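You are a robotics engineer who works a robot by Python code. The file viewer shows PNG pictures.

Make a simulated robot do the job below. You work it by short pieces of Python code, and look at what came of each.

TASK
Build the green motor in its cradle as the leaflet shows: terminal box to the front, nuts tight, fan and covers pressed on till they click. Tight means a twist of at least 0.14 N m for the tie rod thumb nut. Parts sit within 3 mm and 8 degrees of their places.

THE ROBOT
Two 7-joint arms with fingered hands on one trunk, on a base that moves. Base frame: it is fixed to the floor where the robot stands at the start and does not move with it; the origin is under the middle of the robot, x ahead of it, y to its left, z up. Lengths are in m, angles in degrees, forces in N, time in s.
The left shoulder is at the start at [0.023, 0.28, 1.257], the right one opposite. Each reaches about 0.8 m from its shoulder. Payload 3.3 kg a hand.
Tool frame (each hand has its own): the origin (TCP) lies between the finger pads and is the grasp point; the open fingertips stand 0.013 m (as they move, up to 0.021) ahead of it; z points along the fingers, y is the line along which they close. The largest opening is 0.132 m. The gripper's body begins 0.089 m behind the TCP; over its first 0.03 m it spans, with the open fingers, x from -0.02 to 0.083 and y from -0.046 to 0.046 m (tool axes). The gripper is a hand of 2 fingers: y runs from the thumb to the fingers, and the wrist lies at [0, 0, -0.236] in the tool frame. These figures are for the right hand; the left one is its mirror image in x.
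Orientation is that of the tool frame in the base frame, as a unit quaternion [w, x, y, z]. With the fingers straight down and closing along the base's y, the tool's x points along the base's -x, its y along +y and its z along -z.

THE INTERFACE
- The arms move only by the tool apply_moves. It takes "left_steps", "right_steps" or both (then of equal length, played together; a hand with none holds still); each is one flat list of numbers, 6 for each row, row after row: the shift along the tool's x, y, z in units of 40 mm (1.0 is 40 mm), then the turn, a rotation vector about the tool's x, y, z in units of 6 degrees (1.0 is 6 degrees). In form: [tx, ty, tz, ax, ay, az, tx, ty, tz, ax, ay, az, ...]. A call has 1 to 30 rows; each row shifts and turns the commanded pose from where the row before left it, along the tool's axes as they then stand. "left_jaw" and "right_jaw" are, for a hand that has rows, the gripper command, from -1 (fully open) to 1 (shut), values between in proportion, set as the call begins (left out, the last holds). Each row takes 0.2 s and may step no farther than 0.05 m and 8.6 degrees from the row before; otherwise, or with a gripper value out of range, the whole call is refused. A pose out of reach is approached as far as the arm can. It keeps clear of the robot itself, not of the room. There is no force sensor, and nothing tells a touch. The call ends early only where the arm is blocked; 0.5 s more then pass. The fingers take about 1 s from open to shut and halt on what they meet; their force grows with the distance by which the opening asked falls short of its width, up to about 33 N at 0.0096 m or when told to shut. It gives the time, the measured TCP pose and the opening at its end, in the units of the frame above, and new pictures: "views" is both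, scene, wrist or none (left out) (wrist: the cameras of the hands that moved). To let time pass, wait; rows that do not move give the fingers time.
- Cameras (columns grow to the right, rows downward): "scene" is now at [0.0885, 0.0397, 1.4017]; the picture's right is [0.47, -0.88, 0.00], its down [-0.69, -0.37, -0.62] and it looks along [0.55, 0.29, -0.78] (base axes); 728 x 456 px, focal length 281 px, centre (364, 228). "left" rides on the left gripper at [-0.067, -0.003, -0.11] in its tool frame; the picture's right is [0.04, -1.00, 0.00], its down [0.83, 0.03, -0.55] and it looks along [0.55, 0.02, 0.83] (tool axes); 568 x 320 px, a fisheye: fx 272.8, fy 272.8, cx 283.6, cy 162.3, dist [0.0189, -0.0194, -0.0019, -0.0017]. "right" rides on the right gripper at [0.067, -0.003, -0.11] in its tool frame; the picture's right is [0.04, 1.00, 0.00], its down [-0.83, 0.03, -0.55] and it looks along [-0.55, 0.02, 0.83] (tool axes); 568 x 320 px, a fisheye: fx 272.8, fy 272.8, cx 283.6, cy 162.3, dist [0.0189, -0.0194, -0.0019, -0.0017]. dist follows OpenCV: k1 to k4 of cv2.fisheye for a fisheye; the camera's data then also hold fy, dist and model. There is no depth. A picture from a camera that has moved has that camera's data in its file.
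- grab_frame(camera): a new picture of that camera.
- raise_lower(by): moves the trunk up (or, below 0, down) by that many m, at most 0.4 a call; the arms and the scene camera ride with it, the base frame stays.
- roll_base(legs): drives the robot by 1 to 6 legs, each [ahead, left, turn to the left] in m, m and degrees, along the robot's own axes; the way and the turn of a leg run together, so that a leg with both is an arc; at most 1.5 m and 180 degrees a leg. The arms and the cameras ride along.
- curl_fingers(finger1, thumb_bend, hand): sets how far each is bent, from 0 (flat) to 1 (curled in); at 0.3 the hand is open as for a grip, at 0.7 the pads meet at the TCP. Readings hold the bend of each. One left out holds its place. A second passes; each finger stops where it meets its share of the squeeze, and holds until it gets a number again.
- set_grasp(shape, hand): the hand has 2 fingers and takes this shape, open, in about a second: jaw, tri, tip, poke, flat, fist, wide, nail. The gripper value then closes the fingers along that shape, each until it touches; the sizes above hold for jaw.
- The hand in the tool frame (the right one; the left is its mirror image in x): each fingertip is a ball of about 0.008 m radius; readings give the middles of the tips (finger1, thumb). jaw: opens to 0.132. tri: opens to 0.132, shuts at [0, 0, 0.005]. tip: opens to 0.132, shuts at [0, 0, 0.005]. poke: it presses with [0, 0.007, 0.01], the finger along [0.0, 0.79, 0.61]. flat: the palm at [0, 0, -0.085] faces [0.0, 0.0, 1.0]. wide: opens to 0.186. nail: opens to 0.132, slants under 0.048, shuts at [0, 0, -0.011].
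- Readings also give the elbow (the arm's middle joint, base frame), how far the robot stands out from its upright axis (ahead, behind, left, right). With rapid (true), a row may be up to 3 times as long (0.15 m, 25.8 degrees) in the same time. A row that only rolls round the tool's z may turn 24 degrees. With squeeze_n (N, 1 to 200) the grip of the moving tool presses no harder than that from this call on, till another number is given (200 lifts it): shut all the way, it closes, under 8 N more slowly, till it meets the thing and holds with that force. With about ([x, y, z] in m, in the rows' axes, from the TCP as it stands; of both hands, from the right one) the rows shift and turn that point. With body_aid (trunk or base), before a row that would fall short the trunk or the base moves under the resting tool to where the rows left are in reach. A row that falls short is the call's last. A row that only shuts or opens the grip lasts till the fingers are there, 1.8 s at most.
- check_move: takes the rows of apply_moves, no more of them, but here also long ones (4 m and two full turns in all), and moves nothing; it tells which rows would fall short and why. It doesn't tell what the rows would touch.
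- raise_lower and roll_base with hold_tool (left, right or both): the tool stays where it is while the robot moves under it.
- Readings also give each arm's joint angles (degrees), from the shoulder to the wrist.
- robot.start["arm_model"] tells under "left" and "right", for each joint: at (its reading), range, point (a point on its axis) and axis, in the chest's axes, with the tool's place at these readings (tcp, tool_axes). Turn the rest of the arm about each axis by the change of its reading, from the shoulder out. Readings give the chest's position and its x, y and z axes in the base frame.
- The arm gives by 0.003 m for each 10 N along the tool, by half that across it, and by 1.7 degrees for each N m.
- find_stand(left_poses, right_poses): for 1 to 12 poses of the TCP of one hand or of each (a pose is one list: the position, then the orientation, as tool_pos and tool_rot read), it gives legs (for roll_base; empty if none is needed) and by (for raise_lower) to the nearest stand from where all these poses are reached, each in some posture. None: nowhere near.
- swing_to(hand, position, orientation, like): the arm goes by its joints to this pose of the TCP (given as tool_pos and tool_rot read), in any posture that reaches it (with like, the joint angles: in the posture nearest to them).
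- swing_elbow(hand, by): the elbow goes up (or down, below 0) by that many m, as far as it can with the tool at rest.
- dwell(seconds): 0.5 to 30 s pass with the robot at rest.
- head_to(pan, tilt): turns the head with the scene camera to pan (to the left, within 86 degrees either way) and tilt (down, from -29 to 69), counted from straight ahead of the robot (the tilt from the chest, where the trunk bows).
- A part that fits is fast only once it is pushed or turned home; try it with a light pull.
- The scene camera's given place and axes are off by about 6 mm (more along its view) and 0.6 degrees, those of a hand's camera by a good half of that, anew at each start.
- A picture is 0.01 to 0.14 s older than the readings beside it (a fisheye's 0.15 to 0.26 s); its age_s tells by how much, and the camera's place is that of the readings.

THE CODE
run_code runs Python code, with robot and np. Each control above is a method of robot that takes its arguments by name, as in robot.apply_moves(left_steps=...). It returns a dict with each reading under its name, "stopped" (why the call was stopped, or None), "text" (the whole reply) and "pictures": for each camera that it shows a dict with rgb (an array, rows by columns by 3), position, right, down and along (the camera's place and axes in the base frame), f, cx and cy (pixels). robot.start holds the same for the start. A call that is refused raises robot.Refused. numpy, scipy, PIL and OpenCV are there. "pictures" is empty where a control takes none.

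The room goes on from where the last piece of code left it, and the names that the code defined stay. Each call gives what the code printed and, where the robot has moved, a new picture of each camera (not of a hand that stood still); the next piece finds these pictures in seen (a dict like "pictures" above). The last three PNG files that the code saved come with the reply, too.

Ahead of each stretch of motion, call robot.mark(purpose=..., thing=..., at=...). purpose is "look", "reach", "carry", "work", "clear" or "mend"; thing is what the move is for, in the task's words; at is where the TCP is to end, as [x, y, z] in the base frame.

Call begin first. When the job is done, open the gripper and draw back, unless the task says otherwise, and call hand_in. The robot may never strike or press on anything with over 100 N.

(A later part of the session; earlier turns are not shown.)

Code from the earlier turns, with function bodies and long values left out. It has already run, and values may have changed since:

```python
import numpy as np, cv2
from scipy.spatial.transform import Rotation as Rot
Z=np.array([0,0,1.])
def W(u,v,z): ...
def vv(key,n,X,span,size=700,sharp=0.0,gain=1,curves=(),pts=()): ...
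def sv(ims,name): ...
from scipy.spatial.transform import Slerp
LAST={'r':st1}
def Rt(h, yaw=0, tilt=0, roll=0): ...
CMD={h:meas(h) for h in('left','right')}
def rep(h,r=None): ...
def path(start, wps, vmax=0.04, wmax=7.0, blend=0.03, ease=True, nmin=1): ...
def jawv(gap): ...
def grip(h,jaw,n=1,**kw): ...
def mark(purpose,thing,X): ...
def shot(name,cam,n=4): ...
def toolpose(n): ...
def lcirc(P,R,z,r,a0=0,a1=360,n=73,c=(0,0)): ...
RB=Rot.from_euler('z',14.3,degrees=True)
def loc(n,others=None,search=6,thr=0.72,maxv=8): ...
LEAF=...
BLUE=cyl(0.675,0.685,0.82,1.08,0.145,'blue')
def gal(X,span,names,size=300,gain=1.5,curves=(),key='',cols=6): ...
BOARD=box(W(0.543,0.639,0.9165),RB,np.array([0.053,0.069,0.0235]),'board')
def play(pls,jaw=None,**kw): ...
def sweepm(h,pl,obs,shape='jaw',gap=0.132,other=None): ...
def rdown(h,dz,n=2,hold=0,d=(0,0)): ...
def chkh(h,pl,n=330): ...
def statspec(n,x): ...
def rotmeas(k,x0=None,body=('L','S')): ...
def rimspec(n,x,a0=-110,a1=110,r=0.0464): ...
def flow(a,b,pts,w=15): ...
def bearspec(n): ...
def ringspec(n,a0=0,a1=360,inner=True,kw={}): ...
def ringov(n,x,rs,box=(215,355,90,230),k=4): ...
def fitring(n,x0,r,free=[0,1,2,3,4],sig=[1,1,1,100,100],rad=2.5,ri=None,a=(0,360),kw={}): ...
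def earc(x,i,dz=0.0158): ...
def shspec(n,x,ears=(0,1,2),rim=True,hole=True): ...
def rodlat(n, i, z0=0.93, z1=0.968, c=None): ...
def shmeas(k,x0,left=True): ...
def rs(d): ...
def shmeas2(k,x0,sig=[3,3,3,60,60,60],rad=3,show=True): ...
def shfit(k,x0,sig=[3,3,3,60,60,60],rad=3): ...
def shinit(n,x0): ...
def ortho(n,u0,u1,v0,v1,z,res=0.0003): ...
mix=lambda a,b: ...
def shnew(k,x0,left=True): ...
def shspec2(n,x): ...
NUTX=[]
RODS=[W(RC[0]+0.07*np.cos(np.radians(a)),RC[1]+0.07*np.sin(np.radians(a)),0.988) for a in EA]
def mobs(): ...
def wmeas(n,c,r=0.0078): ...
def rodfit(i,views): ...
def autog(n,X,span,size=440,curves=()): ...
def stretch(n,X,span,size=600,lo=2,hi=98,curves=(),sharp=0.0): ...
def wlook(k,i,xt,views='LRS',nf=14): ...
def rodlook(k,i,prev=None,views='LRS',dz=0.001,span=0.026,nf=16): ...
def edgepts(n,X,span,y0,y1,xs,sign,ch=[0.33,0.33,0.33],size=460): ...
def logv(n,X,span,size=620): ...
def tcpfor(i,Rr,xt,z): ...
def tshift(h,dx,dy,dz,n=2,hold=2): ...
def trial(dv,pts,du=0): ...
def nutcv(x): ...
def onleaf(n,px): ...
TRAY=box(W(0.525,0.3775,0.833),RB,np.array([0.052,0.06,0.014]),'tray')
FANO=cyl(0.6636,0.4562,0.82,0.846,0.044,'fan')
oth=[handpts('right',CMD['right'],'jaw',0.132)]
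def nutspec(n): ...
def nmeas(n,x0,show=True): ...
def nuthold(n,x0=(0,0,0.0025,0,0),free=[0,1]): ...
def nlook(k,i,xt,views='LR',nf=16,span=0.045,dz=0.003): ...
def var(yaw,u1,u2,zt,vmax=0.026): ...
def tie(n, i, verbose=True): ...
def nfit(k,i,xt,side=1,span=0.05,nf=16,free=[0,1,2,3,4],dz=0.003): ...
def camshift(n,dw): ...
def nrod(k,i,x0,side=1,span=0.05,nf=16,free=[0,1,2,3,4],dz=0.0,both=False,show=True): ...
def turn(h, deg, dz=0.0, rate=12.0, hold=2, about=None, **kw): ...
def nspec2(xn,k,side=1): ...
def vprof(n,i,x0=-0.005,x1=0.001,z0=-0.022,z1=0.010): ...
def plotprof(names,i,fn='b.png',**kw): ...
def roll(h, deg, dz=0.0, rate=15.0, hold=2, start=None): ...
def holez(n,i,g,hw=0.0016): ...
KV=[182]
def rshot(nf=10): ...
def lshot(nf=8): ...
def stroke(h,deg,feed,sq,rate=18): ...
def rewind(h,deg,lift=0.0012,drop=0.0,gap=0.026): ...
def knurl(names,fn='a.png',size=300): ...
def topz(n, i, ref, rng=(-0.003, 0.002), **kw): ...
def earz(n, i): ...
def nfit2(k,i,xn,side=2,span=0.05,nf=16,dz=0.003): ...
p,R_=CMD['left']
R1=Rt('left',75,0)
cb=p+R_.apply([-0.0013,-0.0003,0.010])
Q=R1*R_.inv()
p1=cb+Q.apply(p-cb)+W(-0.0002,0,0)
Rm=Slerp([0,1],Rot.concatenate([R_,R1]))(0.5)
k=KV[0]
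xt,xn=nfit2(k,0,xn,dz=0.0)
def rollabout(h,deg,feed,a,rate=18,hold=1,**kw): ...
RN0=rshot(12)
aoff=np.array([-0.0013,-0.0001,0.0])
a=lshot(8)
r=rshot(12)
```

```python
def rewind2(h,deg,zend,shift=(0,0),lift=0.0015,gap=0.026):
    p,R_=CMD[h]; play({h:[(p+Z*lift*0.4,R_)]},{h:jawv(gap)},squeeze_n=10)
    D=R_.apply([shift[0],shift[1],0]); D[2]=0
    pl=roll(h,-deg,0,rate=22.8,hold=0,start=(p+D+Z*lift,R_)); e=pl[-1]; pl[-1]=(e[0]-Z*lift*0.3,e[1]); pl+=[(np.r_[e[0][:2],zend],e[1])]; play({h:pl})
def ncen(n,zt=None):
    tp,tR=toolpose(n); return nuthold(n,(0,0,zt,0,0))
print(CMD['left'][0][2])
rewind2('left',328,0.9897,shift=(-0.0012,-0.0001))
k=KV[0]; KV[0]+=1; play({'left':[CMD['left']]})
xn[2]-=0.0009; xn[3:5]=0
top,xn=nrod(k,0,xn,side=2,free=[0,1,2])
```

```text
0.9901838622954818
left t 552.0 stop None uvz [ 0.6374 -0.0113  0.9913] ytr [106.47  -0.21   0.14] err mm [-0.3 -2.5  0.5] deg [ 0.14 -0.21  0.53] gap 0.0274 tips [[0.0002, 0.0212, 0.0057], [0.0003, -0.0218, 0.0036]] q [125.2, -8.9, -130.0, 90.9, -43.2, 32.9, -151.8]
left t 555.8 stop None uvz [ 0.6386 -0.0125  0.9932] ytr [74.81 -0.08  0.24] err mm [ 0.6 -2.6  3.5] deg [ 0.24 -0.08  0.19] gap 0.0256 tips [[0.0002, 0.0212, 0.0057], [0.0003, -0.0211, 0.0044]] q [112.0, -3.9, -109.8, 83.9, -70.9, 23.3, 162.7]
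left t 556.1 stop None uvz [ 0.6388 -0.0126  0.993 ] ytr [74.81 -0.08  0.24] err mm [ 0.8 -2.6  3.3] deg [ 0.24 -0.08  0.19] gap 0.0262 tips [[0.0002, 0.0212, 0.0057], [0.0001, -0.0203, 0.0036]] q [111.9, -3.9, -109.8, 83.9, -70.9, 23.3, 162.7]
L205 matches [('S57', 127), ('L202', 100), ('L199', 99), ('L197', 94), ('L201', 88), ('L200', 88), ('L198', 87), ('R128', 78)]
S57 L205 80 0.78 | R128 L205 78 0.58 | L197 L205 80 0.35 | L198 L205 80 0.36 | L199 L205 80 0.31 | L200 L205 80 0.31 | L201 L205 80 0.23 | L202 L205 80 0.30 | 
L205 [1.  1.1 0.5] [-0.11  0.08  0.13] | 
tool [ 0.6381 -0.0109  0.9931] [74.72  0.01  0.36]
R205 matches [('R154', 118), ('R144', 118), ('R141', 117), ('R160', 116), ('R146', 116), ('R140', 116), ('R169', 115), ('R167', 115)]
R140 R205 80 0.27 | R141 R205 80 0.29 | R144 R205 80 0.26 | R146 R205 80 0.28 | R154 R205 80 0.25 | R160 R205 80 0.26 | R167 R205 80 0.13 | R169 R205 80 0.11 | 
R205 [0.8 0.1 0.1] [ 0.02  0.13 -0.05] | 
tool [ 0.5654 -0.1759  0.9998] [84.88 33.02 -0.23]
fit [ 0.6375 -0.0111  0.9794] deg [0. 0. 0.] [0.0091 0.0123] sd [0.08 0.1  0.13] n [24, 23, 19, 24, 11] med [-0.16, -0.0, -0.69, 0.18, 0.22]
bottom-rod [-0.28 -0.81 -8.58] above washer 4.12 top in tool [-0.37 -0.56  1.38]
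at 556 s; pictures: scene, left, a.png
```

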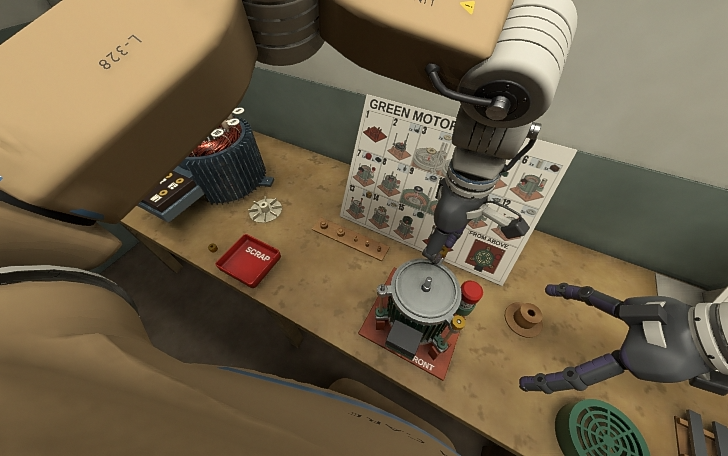

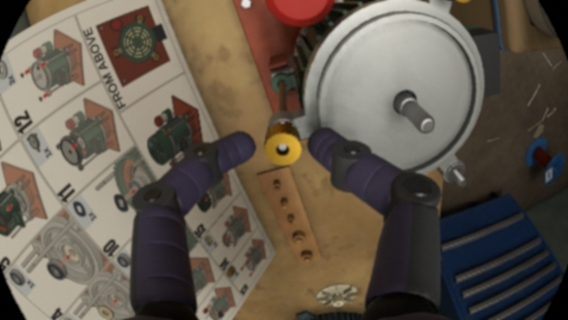

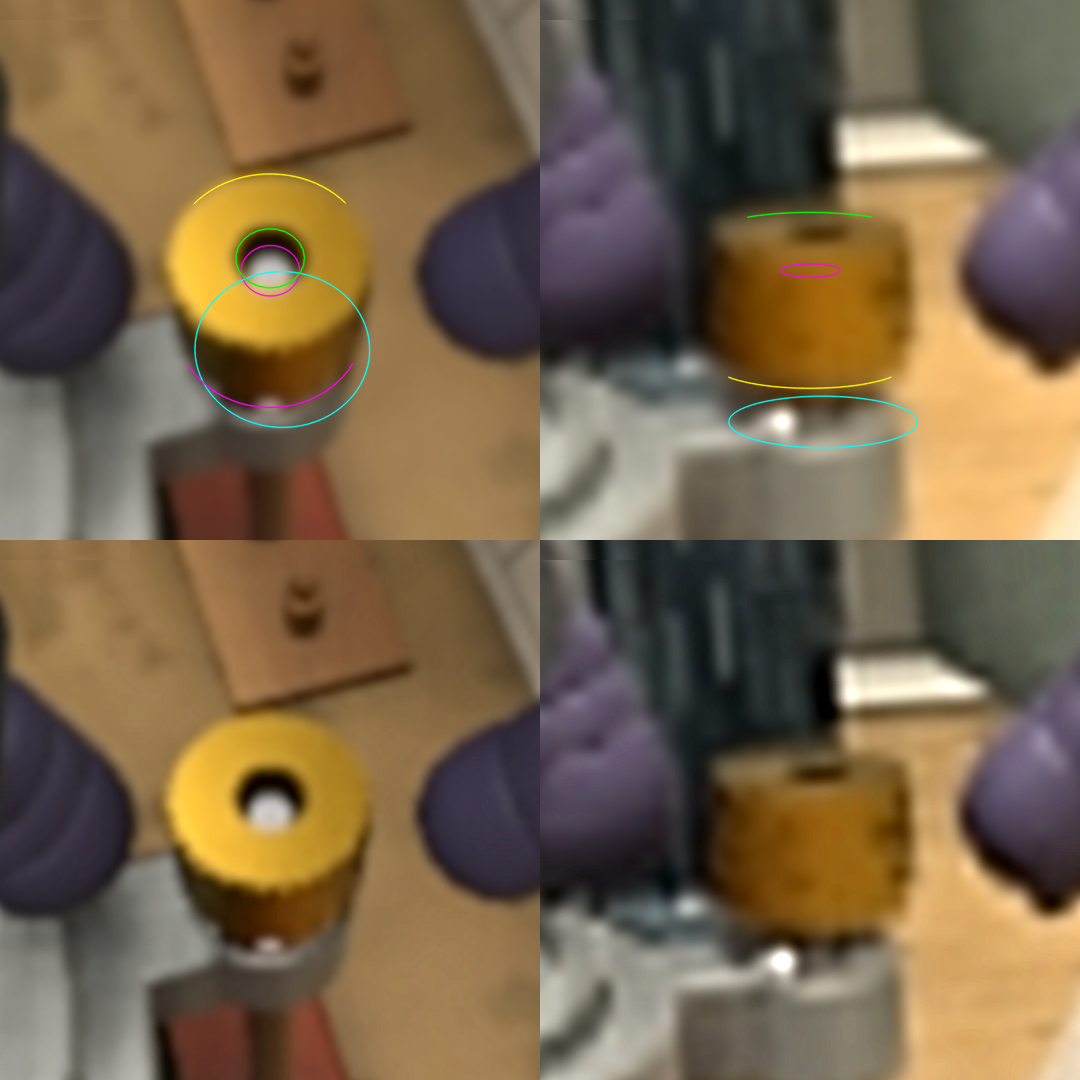

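```python
def stroke2(h,deg,feed,sq,pre=(0,0,0),rate=18):
    p,R_=CMD[h]; D=R_.apply([pre[0],pre[1],0]); D[2]=-pre[2]
    play({h:[(p+D,R_)]*2},{h:1.0},squeeze_n=sq); a=lshot(6); KV[0]+=1
    play({h:roll(h,deg,feed,rate=rate,hold=1)}); b=lshot(6); r=rshot(); KV[0]+=1; return a,b,r
def show2(LOG,i):
    sv([np.vstack([knurl(([n for l in LOG for n in l[:2]]*2)[:4],size=400),np.hstack([stretch(n,RODS[i]-Z*0.004,0.04,400,1,99.5,sharp=0.8) for n in ([RN0]+[l[2] for l in LOG]*3)[:4]])])],'a.png')
LOG=[stroke2('left',328,0.0004,8,pre=(-0.0003,-0.0002,0.0009))]
zact=LAST['r']['left_tool_pos'][2]; print('TCP z',zact)
if LAST['r']['left_finger_gap']>0.011:
    rewind2('left',310,CMD['left'][0][2]-0.0003)
    LOG.append(stroke2('left',310,0.0003,8))
print([round(holez(l[2],0,g)*1e3,2) for l,g in zip(LOG,(0.0031,0.0022))],[ (earz(l[2],0),earz(l[2],2)) for l in LOG])
show2(LOG,0)
```

```text
left t 557.8 stop None uvz [ 0.6382 -0.0114  0.9899] ytr [74.57  0.    0.  ] err mm [ 0.5 -1.2  1.1] deg [-0.   -0.    0.43] gap 0.0146 tips [[-0.0001, 0.0134, 0.0056], [0.0003, -0.0155, 0.0036]] q [111.6, -4.0, -109.9, 84.1, -70.7, 22.7, 162.7]
left t 562.3 stop None uvz [ 0.6385 -0.011   0.9896] ytr [106.47  -0.36  -0.07] err mm [ 0.8 -0.8  1.2] deg [-0.07 -0.36  0.53] gap 0.0133 tips [[-0.0001, 0.0134, 0.0056], [0.0003, -0.0155, 0.0036]] q [124.5, -9.2, -129.6, 90.4, -43.9, 32.5, -152.3]
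TCP z 0.9896
left t 563.6 stop None uvz [ 0.6378 -0.0136  0.9894] ytr [106.88  -0.46  -0.13] err mm [ 0.1 -3.4  0.4] deg [-0.12 -0.46  0.12] gap 0.0245 tips [[0.0006, 0.0212, 0.0053], [-0.0005, -0.0196, 0.0042]] q [124.7, -8.9, -129.4, 90.5, -43.9, 32.5, -151.9]
left t 567.2 stop None uvz [ 0.6389 -0.012   0.989 ] ytr [56.9   0.16  0.03] err mm [ 1.2 -1.8  0.9] deg [0.03 0.16 0.1 ] gap 0.0255 tips [[0.0006, 0.0212, 0.0053], [-0.0005, -0.0213, 0.0054]] q [111.0, -3.8, -108.8, 84.0, -72.1, 21.8, 144.7]
left t 568.7 stop None uvz [ 0.6366 -0.0111  0.9892] ytr [56.9  0.   0. ] err mm [-1.1 -0.9  1.1] deg [-0.  -0.   0.1] gap 0.0132 tips [[-0.0003, 0.0136, 0.0059], [0.0004, -0.0138, 0.005]] q [110.9, -3.7, -108.7, 84.2, -72.0, 21.7, 144.8]
left t 573.0 stop None uvz [ 0.6368 -0.0112  0.989 ] ytr [106.47  -0.3   -0.17] err mm [-0.9 -1.   1.2] deg [-0.17 -0.3   0.53] gap 0.0132 tips [[-0.0003, 0.0136, 0.0059], [0.0004, -0.0138, 0.005]] q [125.1, -9.7, -131.1, 90.6, -41.8, 33.0, -151.3]
[3.38, 1.94] [(0.2, 0.5), (0.2, 0.2)]
at 573 s; pictures: scene, left, a.png
```

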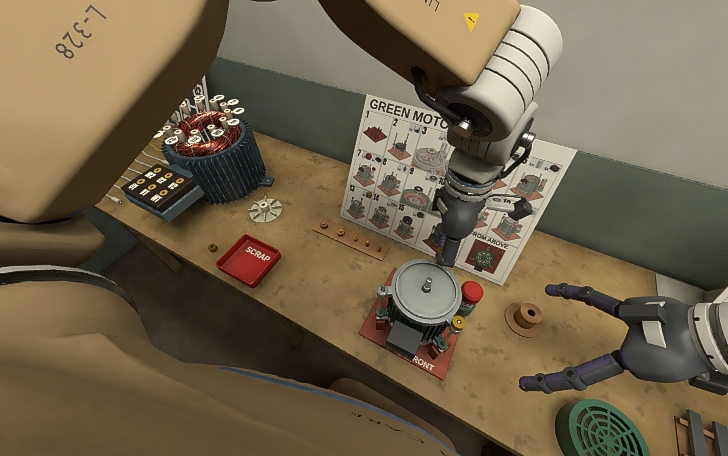

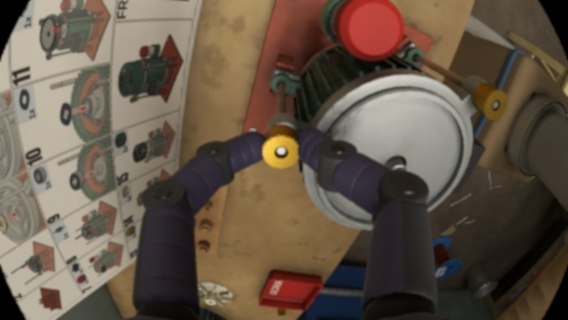

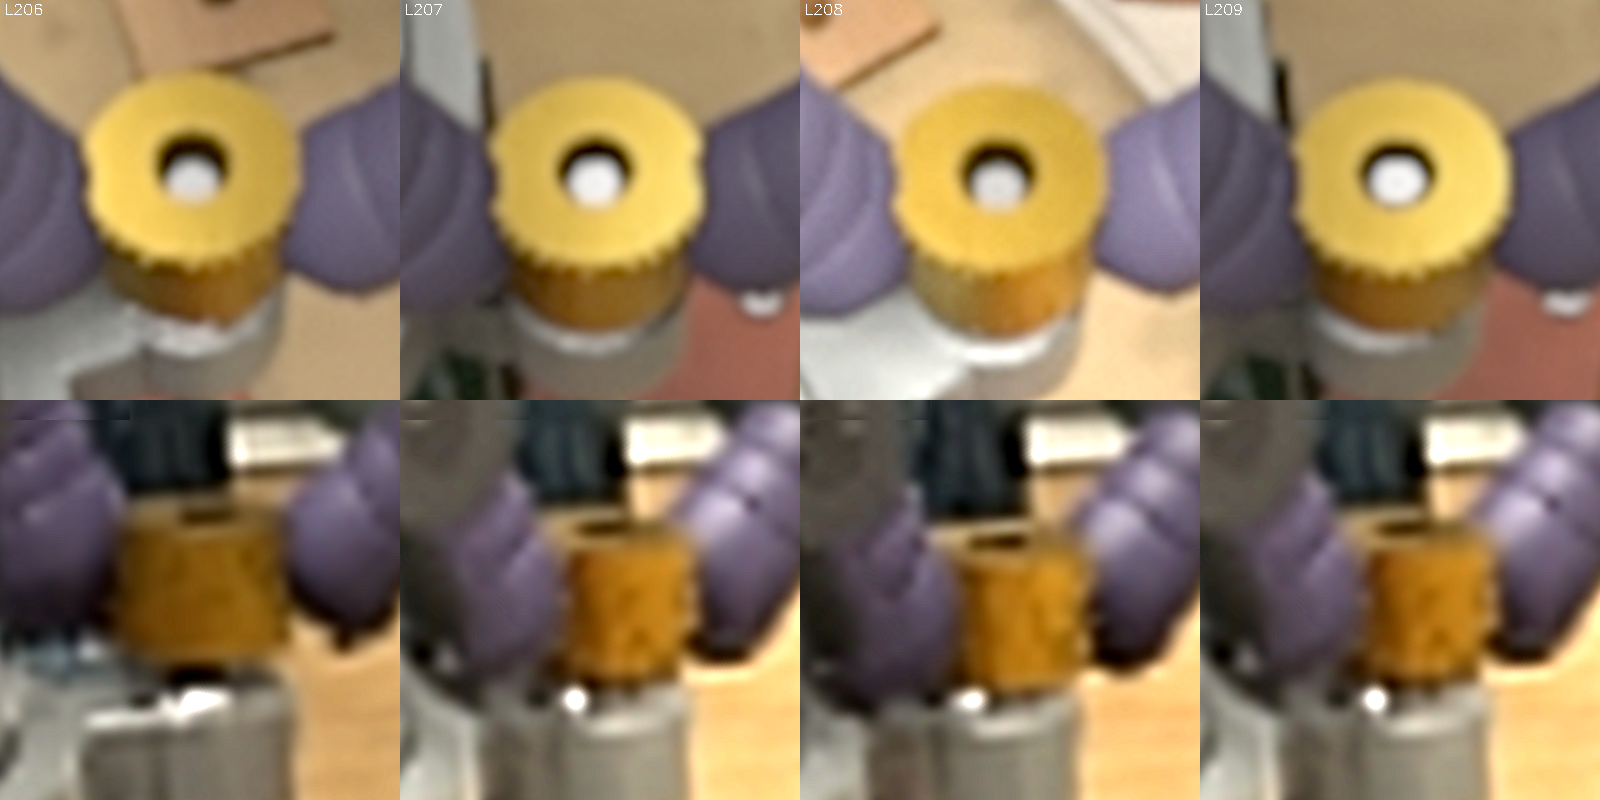

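```python
rewind2('left',310,CMD['left'][0][2]-0.0003,lift=0.002)
LOG.append(stroke2('left',310,0.0004,8))
print(round(holez(LOG[-1][2],0,0.0014)*1e3,2),earz(LOG[-1][2],0),earz(LOG[-1][2],2))
sv([np.vstack([knurl([n for l in LOG[-2:] for n in l[:2]],size=400),np.hstack([stretch(n,RODS[0]-Z*0.004,0.04,400,1,99.5,sharp=0.8) for n in [RN0]+[l[2] for l in LOG]])])],'a.png')
```

```text
left t 574.2 stop None uvz [ 0.6384 -0.0117  0.9896] ytr [106.88  -0.31   0.09] err mm [ 0.7 -1.5  1. ] deg [ 0.09 -0.31  0.12] gap 0.0269 tips [[0.0005, 0.0209, 0.0054], [-0.0003, -0.02, 0.0041]] q [125.3, -9.5, -130.9, 90.7, -42.0, 33.1, -151.0]
left t 577.8 stop None uvz [ 0.639  -0.011   0.9897] ytr [56.99  0.35 -0.11] err mm [ 1.3 -0.8  2.2] deg [-0.11  0.35  0.01] gap 0.0267 tips [[0.0007, 0.0202, 0.0054], [-0.0003, -0.0206, 0.004]] q [112.2, -4.0, -110.4, 84.9, -70.0, 22.7, 145.9]
left t 579.3 stop None uvz [ 0.6376 -0.0119  0.9881] ytr [56.64  0.12 -0.23] err mm [-0.1 -1.7  0.6] deg [-0.23  0.12  0.36] gap 0.0149 tips [[0.0001, 0.0136, 0.0053], [0.0, -0.015, 0.0049]] q [112.1, -4.0, -110.4, 85.1, -69.9, 22.6, 145.9]
left t 583.7 stop None uvz [ 0.6377 -0.0115  0.9879] ytr [106.78  -0.14  -0.21] err mm [ 0.  -1.3  0.8] deg [-0.21 -0.14  0.22] gap 0.0138 tips [[0.0001, 0.0136, 0.0053], [0.0006, -0.0139, 0.0032]] q [125.0, -9.8, -130.9, 90.9, -42.1, 32.6, -150.8]
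0.0 0.1 -0.1
at 584 s; pictures: scene, a.png
```

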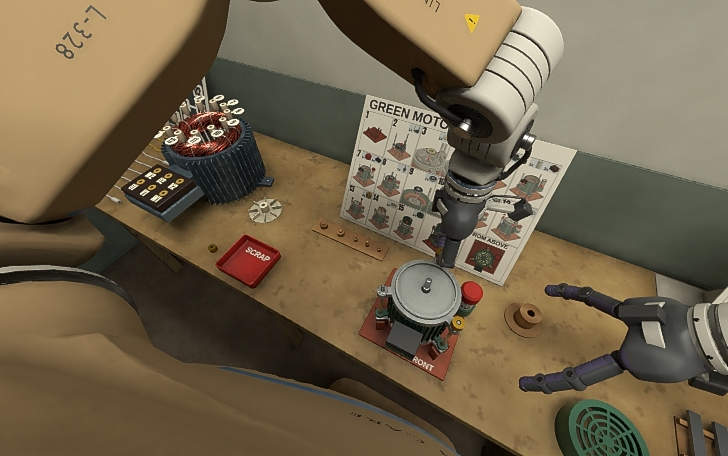

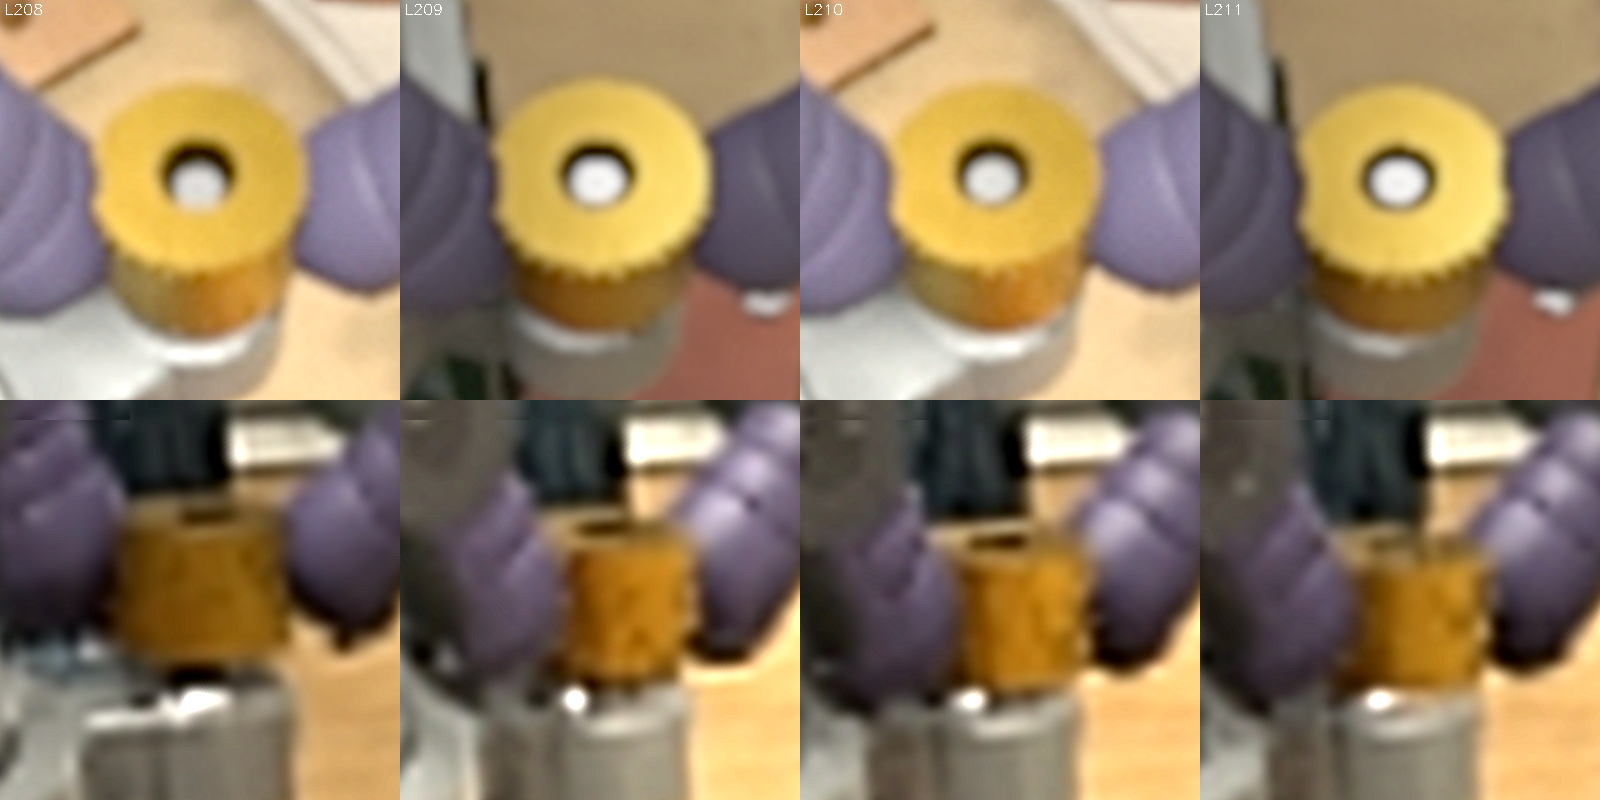

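```python
mark('clear','second thumb nut',CMD['left'][0]+Z*0.04)
p,R_=CMD['left']; play({'left':[(p+Z*0.0012,R_)]},{'left':jawv(0.030)},squeeze_n=10)
print(BLUE,BOARD)
c=NUTX[2][:2]; p0,R0=CMD['left']
for yw in (-40,-60):
    Rn=Rt('left',yw,0); f=lambda t:Rt('left',-253+(yw+253)*t,0)
    wps=[(p0+Z*0.045,R0),(W(0.61,0.12,1.045),f(0.27)),(W(0.56,0.29,1.02),f(0.6)),(W(0.515,0.44,0.96),f(0.93)),(W(c[0],c[1],0.895),Rn),(W(c[0],c[1],0.855),Rn)]
    pl=path(CMD['left'],wps,vmax=0.027,wmax=8.3,blend=0.025)
    ok=chkh('left',pl); m2=sweepm('left',pl+[(W(c[0],c[1],0.834),Rn)],mobs()[4:]+[LEAF,BOARD,BLUE,TRAY,FANO],'jaw',0.032,other=oth)
sv([gal(W(0.53,0.52,0.86),0.3,['S161','L71','R37'],size=560,gain=1.3,cols=3,curves=nutcv(NUTX[2]))],'a.png')
```

```text
left t 584.4 stop None uvz [ 0.638  -0.0111  0.9892] ytr [106.72   0.01  -0.26] err mm [ 0.3 -0.9  0.9] deg [-0.26  0.01  0.28] gap 0.0212 tips [[-0.0004, 0.0184, 0.005], [0.0003, -0.0172, 0.0041]] q [125.1, -9.8, -131.0, 90.6, -42.1, 32.8, -151.0]
('blue', <function cyl.<locals>.f at 0x7f87fddcea20>) ('board', <function box.<locals>.f at 0x7f87fdf15440>)
32 left hand would fall short: row 26 (row 26: joint 3, 5 at its end (1 is at the shoulder); short by 0.023 m and 7.0 degrees; another posture of the arm reaches the last pose; with body_aid the robot looks for a place from which the rows are in reach)
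left clearance mm [('tray', (8.9, 'middle', 32)), ('rod0', (12.5, 'distal', 0)), ('shaft', (19.1, 'middle', 0)), ('board', (31.4, 'camera', 32)), ('blue', (57.7, 'prox', 30))]
30 every row is in reach
left clearance mm [('board', (9.2, 'camera', 30)), ('rod0', (12.5, 'distal', 0)), ('tray', (17.8, 'DIP', 30)), ('shaft', (19.1, 'middle', 0)), ('blue', (60.6, 'PIP', 28))]
at 585 s; pictures: scene, left, a.png
```

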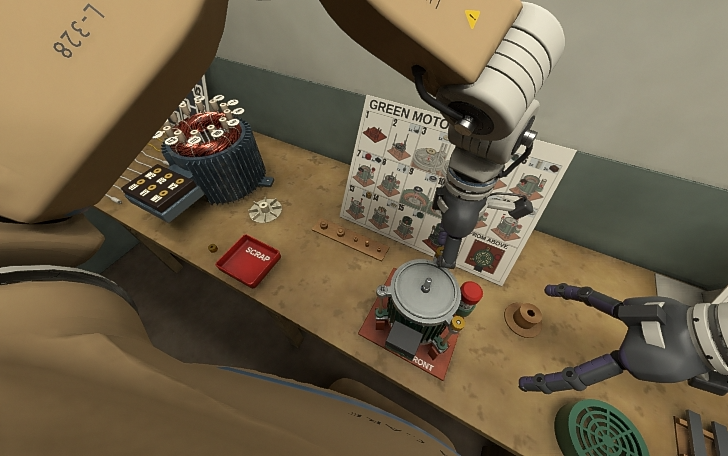

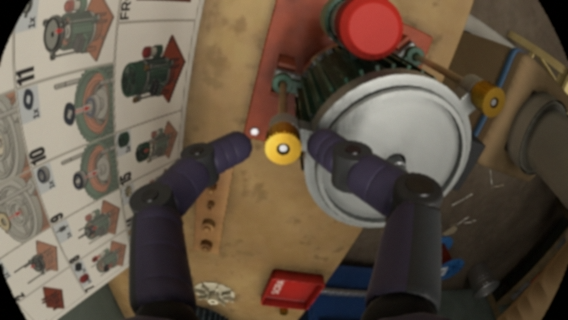

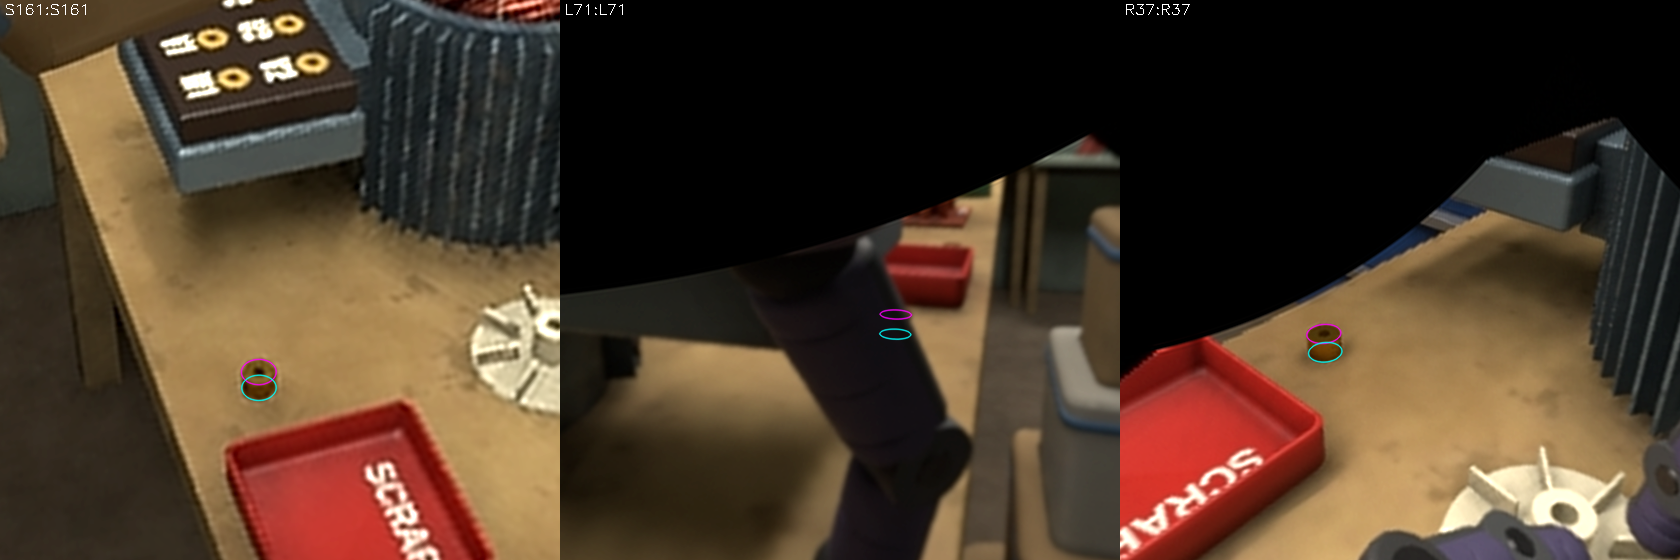

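```python
res=[]
for yw,um,vm in ((-50,0.56,0.027),(-50,0.59,0.027),(-50,0.56,0.024),(-53,0.57,0.027),(-48,0.60,0.025)):
    Rn=Rt('left',yw,0); f=lambda t:Rt('left',-253+(yw+253)*t,0)
    wps=[(p0+Z*0.045,R0),(W(0.62,0.12,1.045),f(0.3)),(W(um,0.29,1.0),f(0.65)),(W(0.525,0.44,0.93),f(0.96)),(W(c[0],c[1],0.885),Rn),(W(c[0],c[1],0.855),Rn)]
    pl=path(CMD['left'],wps,vmax=vm,wmax=8.3,blend=0.025); print(yw,um,vm,end=' ')
    ok=chkh('left',pl,150); m2=sweepm('left',pl+[(W(c[0],c[1],0.834),Rn)],mobs()[4:]+[LEAF,BOARD,BLUE,TRAY,FANO],'jaw',0.030,other=oth); res.append((ok,m2,pl,Rn))
```

```text
-50 0.56 0.027 31 every row is in reach
left clearance mm [('rod0', (11.5, 'distal', 0)), ('tray', (13.6, 'DIP', 31)), ('shaft', (19.6, 'middle', 0)), ('board', (19.9, 'camera', 31)), ('blue', (59.0, 'prox', 29))]
-50 0.59 0.027 31 every row is in reach
left clearance mm [('rod0', (11.5, 'distal', 0)), ('tray', (13.6, 'DIP', 31)), ('shaft', (19.6, 'middle', 0)), ('board', (19.9, 'camera', 31)), ('blue', (59.0, 'prox', 29))]
-50 0.56 0.024 31 every row is in reach
left clearance mm [('rod0', (11.5, 'distal', 0)), ('tray', (13.6, 'DIP', 31)), ('shaft', (19.5, 'middle', 0)), ('board', (19.9, 'camera', 31)), ('blue', (59.0, 'prox', 29))]
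-53 0.57 0.027 30 every row is in reach
left clearance mm [('rod0', (11.5, 'distal', 0)), ('tray', (14.9, 'DIP', 30)), ('board', (16.5, 'camera', 30)), ('shaft', (19.6, 'middle', 0)), ('blue', (59.5, 'PIP', 28))]
-48 0.6 0.025 31 every row is in reach
left clearance mm [('rod0', (11.5, 'distal', 0)), ('tray', (12.7, 'DIP', 31)), ('shaft', (19.5, 'middle', 0)), ('board', (22.1, 'camera', 31)), ('blue', (58.7, 'prox', 29))]
at 592 s; pictures: scene
```

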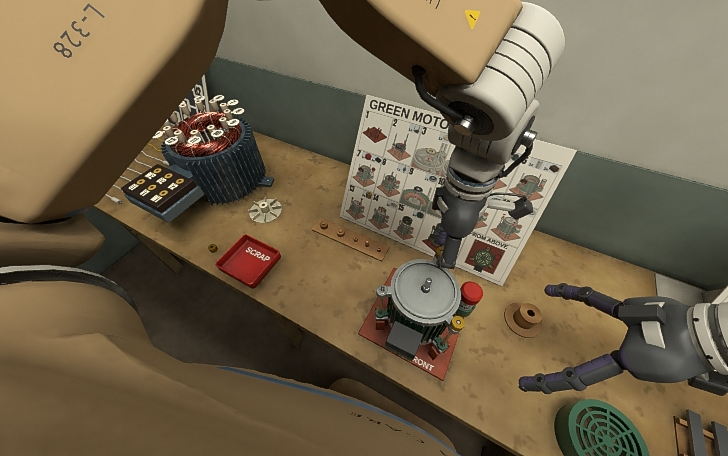

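```python
ok,m2,pl,Rn=res[0]
mark('reach','third thumb nut',W(c[0],c[1],0.834))
play({'left':pl+[pl[-1]]*1})
k=KV[0]; r=rshot(20); shot('L%d'%k,'left',12); loc('L%d'%k); KV[0]+=1; RB2=r
print(r,'ears',earz(r,0),earz(r,2))
NUTX[2][7]=0.0123; NUTX[2][6]=0.0091; x,d=nmeas('L%d'%k,NUTX[2])
sv([stretch(r,RODS[i]-Z*0.008,0.035,440,1,99.0,sharp=1.2) for i in(2,0,1)],'b.png')
```

```text
left t 600.2 stop None uvz [0.5073 0.4844 0.8549] ytr [-50.3    0.18  -0.18] err mm [ 1.5 -0.3 -0.1] deg [-0.18  0.18  0.3 ] gap 0.0305 tips [[0.0005, 0.023, 0.0048], [-0.0009, -0.0245, 0.0053]] q [111.7, 84.4, -137.3, 100.7, -63.4, -2.7, -35.7]
L212 matches [('S58', 120), ('S55', 120), ('S143', 120), ('S56', 119), ('S144', 119), ('S77', 118), ('S141', 118), ('S76', 117)]
S55 L212 80 0.54 | S56 L212 80 0.57 | S58 L212 80 0.57 | S76 L212 80 0.52 | S77 L212 80 0.54 | S141 L212 80 0.56 | S143 L212 80 0.51 | S144 L212 80 0.55 | 
L212 [ 0.1 -0.5  0.4] [-0.15 -0.05  0.19] | 
tool [0.5077 0.4836 0.8541] [-50.52   0.36  -0.02]
R212 ears 0.5 -0.2
nut [0.5062 0.4842 0.8202] top in tool [-1.54  0.79 21.59]
at 600 s; pictures: scene, left, a.png, b.png
```

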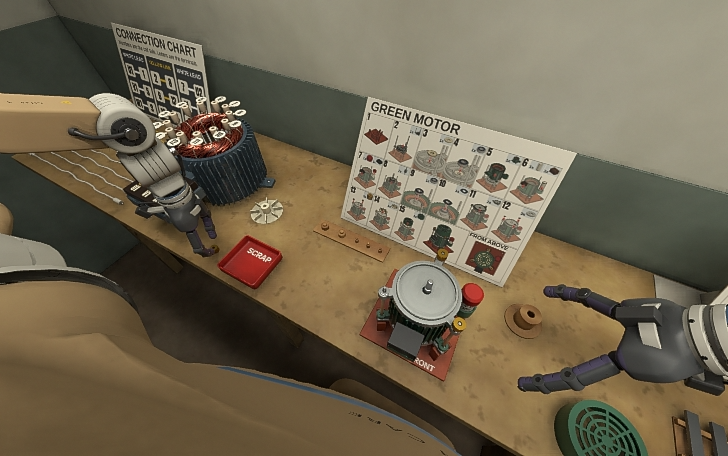

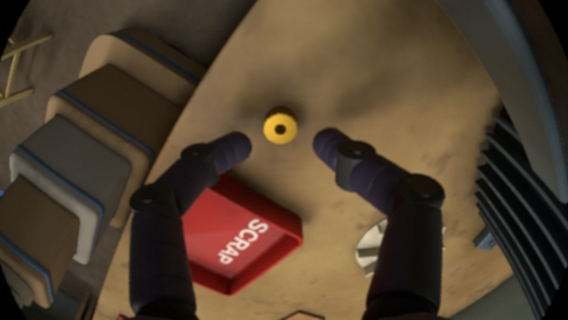

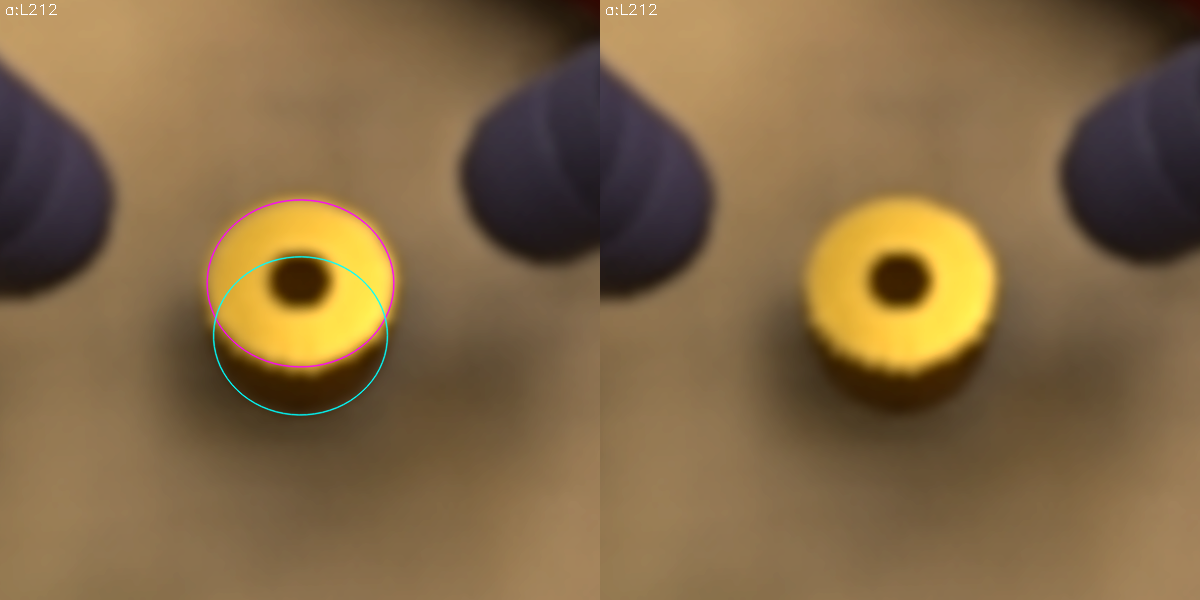

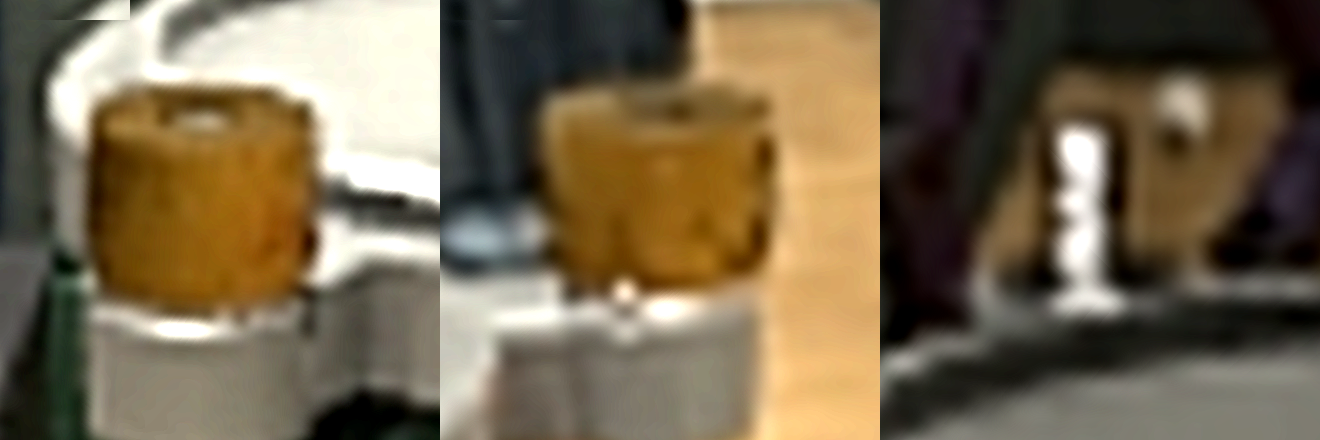

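```python
p,R_=CMD['left']; D=R_.apply([-0.0015,0.0005,0]); D[2]=0
pl=path(CMD['left'],[(p+D-Z*0.011,R_),(p+D-Z*0.0198,R_)],vmax=0.008,blend=0.004)
play({'left':pl+[pl[-1]]*2},{'left':jawv(0.025)})
k=KV[0]; shot('L%d'%k,'left',12); loc('L%d'%k); KV[0]+=1; x,d=nmeas('L%d'%k,x)
```

```text
left t 601.5 stop None uvz [0.5078 0.4843 0.8349] ytr [-50.3    0.18  -0.18] err mm [ 3.4 -1.2 -0.3] deg [-0.18  0.18  0.3 ] gap 0.0243 tips [[-0.0009, 0.0194, 0.0046], [-0.0006, -0.0204, 0.0042]] q [101.3, 83.0, -131.5, 98.4, -58.9, -3.0, -36.5]
L213 matches [('S73', 80), ('S71', 80), ('S58', 80), ('S56', 80), ('S161', 80), ('S55', 79), ('S169', 79), ('S143', 79)]
S55 L213 79 0.55 | S56 L213 80 0.55 | S58 L213 80 0.61 | S71 L213 80 0.51 | S73 L213 80 0.48 | S143 L213 79 0.48 | S161 L213 80 0.53 | S169 L213 79 0.49 | 
L213 [-0.4 -0.1  0.4] [-0.14 -0.03  0.2 ] | 
tool [0.5076 0.4834 0.8344] [-50.57   0.35  -0.02]
nut [0.506  0.4845 0.8202] top in tool [-1.78  0.5   1.89]
at 602 s; pictures: scene, left, a.png
```

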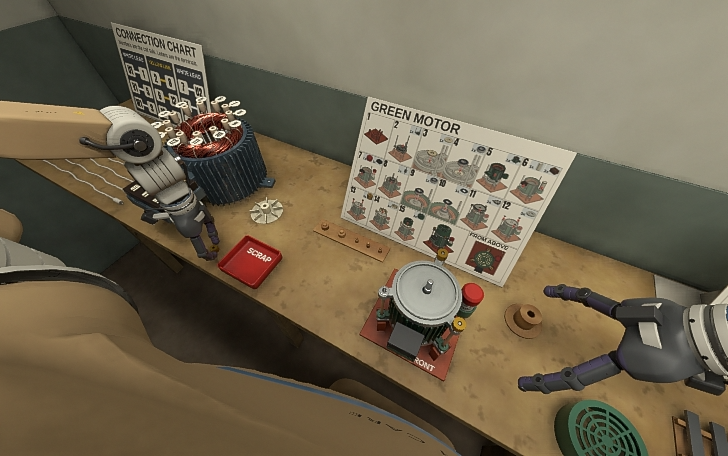

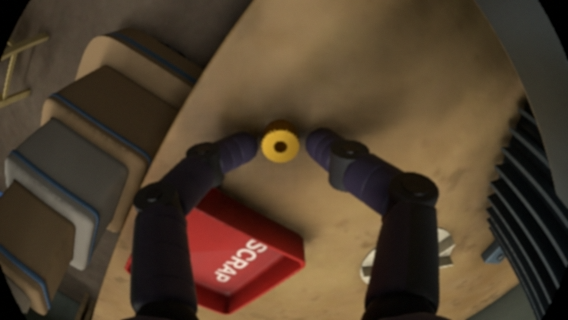

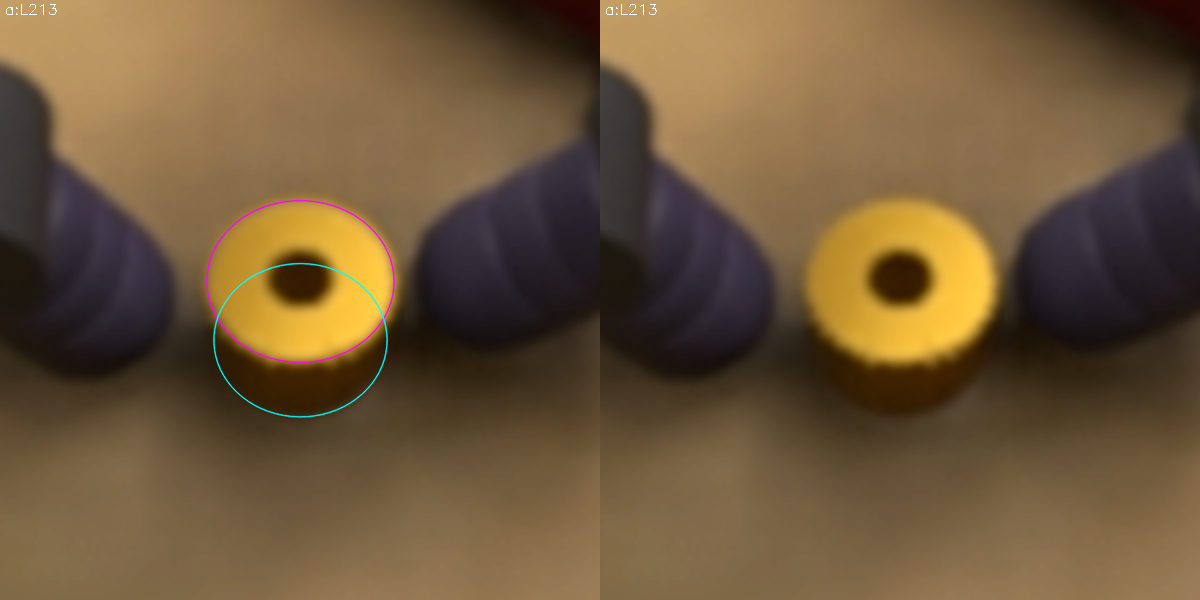

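```python
tshift('left',-0.0019,0.0003,0.0002,n=1,hold=2)
k=KV[0]; shot('L%d'%k,'left',10); loc('L%d'%k); KV[0]+=1; x,d=nmeas('L%d'%k,x,show=False)
if abs(d[0])<0.0009:
    grip('left',1.0,3,squeeze_n=5)
    k=KV[0]; n='L%d'%k; shot(n,'left',12); loc(n); KV[0]+=1
    tp,tR=toolpose(n); zt=tp[2]-0.8325; print('top z in tool',zt)
    xt=nuthold(n,(0,0,zt,0,0)); Pw=tp+tR.apply(xt[:3])
    cv=[lcirc(Pw,RB,0,0.0091),lcirc(Pw,RB,-0.0123,0.0091),lcirc(Pw,RB,0,0.0031)]
    sv([vv('a',n,Pw,0.05,size=500,gain=1.3,curves=cv),vv('a',n,Pw,0.05,size=500,gain=1.3,sharp=1.0)],'a.png')
    # where rod 120 stands now, from the last near views
    for m in('L209','L211'): loc(m)
    print(rodlat(RB2,1,0.978,0.987,) if False else '')
    Rr=Rt('left',55,0); p0,R0=CMD['left']
    wps=[(p0+Z*0.035,R0),(W(0.53,0.42,0.95),Rt('left',-35,0)),(W(0.55,0.25,1.025),Rt('left',10,0)),(tcpfor(1,Rr,xt,1.032)+W(-0.001,0.02,0),Rr),(tcpfor(1,Rr,xt,1.010)+W(-0.001,0,0),Rr)]
    pl=path(CMD['left'],wps,vmax=0.026,wmax=7.5,blend=0.02)
    ok=chkh('left',pl); m=sweepm('left',pl,mobs()+[LEAF,BOARD,TRAY,BLUE],'jaw',0.014,other=oth)
```

```text
left t 602.2 stop None uvz [0.5061 0.4854 0.834 ] ytr [-50.41   0.14  -0.07] err mm [ 3.2 -1.3 -1. ] deg [-0.07  0.14  0.41] gap 0.026 tips [[-0.0009, 0.0194, 0.0046], [-0.0003, -0.0213, 0.0036]] q [101.3, 83.3, -131.5, 98.4, -58.8, -3.0, -36.8]
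L214 matches [('L213', 99), ('L212', 56), ('S50', 53), ('S55', 52), ('S139', 49), ('S58', 47), ('S77', 46), ('S122', 45)]
S50 L214 53 0.55 | S55 L214 52 0.44 | S58 L214 47 0.40 | S77 L214 46 0.46 | S122 L214 45 0.45 | S139 L214 49 0.31 | L212 L214 56 0.82 | L213 L214 80 0.30 | 
L214 [-0.2  0.8  0.9] [-0.18  0.03  0.1 ] | 
tool [0.5072 0.4834 0.8339] [-50.54   0.4    0.05]
nut [0.5063 0.4842 0.8202] top in tool [-1.2   0.2   1.39]
at 602 s; pictures: scene
```

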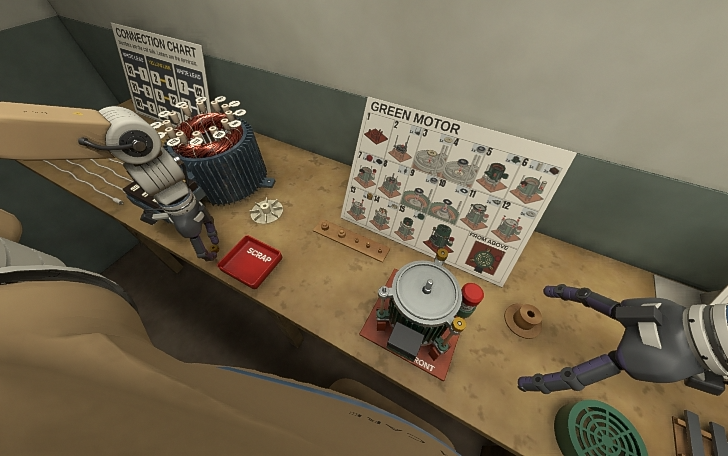

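```python
tshift('left',-0.0011,0.0,-0.0002,n=1,hold=1)
grip('left',1.0,3,squeeze_n=5)
k=KV[0]; n='L%d'%k; shot(n,'left',12); loc(n); KV[0]+=1
tp,tR=toolpose(n); zt=tp[2]-0.8325; print('top z in tool',zt)
xt=nuthold(n,(0,0,zt,0,0)); Pw=tp+tR.apply(xt[:3])
cv=[lcirc(Pw,RB,0,0.0091),lcirc(Pw,RB,-0.0123,0.0091),lcirc(Pw,RB,0,0.0031)]
sv([vv('a',n,Pw,0.05,size=500,gain=1.3,curves=cv),vv('a',n,Pw,0.05,size=500,gain=1.3,sharp=1.0)],'a.png')
Rr=Rt('left',55,0); p0,R0=CMD['left']
wps=[(p0+Z*0.035,R0),(W(0.53,0.42,0.95),Rt('left',-35,0)),(W(0.55,0.25,1.025),Rt('left',10,0)),(tcpfor(1,Rr,xt,1.032)+W(-0.001,0.02,0),Rr),(tcpfor(1,Rr,xt,1.010)+W(-0.001,0,0),Rr)]
pl=path(CMD['left'],wps,vmax=0.026,wmax=7.5,blend=0.02)
ok=chkh('left',pl); m=sweepm('left',pl,mobs()+[LEAF,BOARD,TRAY,BLUE],'jaw',0.014,other=oth)
```

```text
left t 603.1 stop None uvz [0.5044 0.4871 0.8351] ytr [-50.3    0.14  -0.07] err mm [ 2.2 -0.5 -0.1] deg [-0.07  0.14  0.3 ] gap 0.0245 tips [[-0.0009, 0.0194, 0.0046], [0.0005, -0.021, 0.0053]] q [101.4, 83.6, -131.4, 98.5, -59.1, -3.2, -37.0]
left t 604.4 stop None uvz [0.5045 0.487  0.8348] ytr [-50.3    0.14  -0.07] err mm [ 2.3 -0.7 -0.4] deg [-0.07  0.14  0.3 ] gap 0.0142 tips [[0.0, 0.0145, 0.0054], [0.0006, -0.0147, 0.0045]] q [101.4, 83.6, -131.4, 98.5, -59.0, -3.1, -37.0]
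L215 matches [('L214', 86), ('L213', 75), ('S143', 70), ('S58', 68), ('S141', 68), ('S139', 68), ('S61', 67), ('S144', 67)]
S58 L215 68 0.59 | S61 L215 67 0.64 | S139 L215 68 0.66 | S141 L215 68 0.64 | S143 L215 70 0.69 | S144 L215 67 0.64 | L213 L215 75 0.59 | L214 L215 80 0.44 | 
L215 [0.4 1.5 2.2] [-0.16  0.    0.21] | 
tool [0.5071 0.4839 0.8336] [-50.51   0.33   0.06]
top z in tool 0.001121175968559207
ring in tool mm [0.48 0.48 1.12] tilt [0. 0.]
23 every row is in reach
left clearance mm [('rod120', (11.2, 'distal', 22)), ('ring', (19.1, 'distal', 22)), ('board', (20.6, 'camera', 0)), ('tray', (20.9, 'DIP', 0)), ('shield', (22.4, 'distal', 22))]
at 604 s; pictures: scene, left, a.png
```

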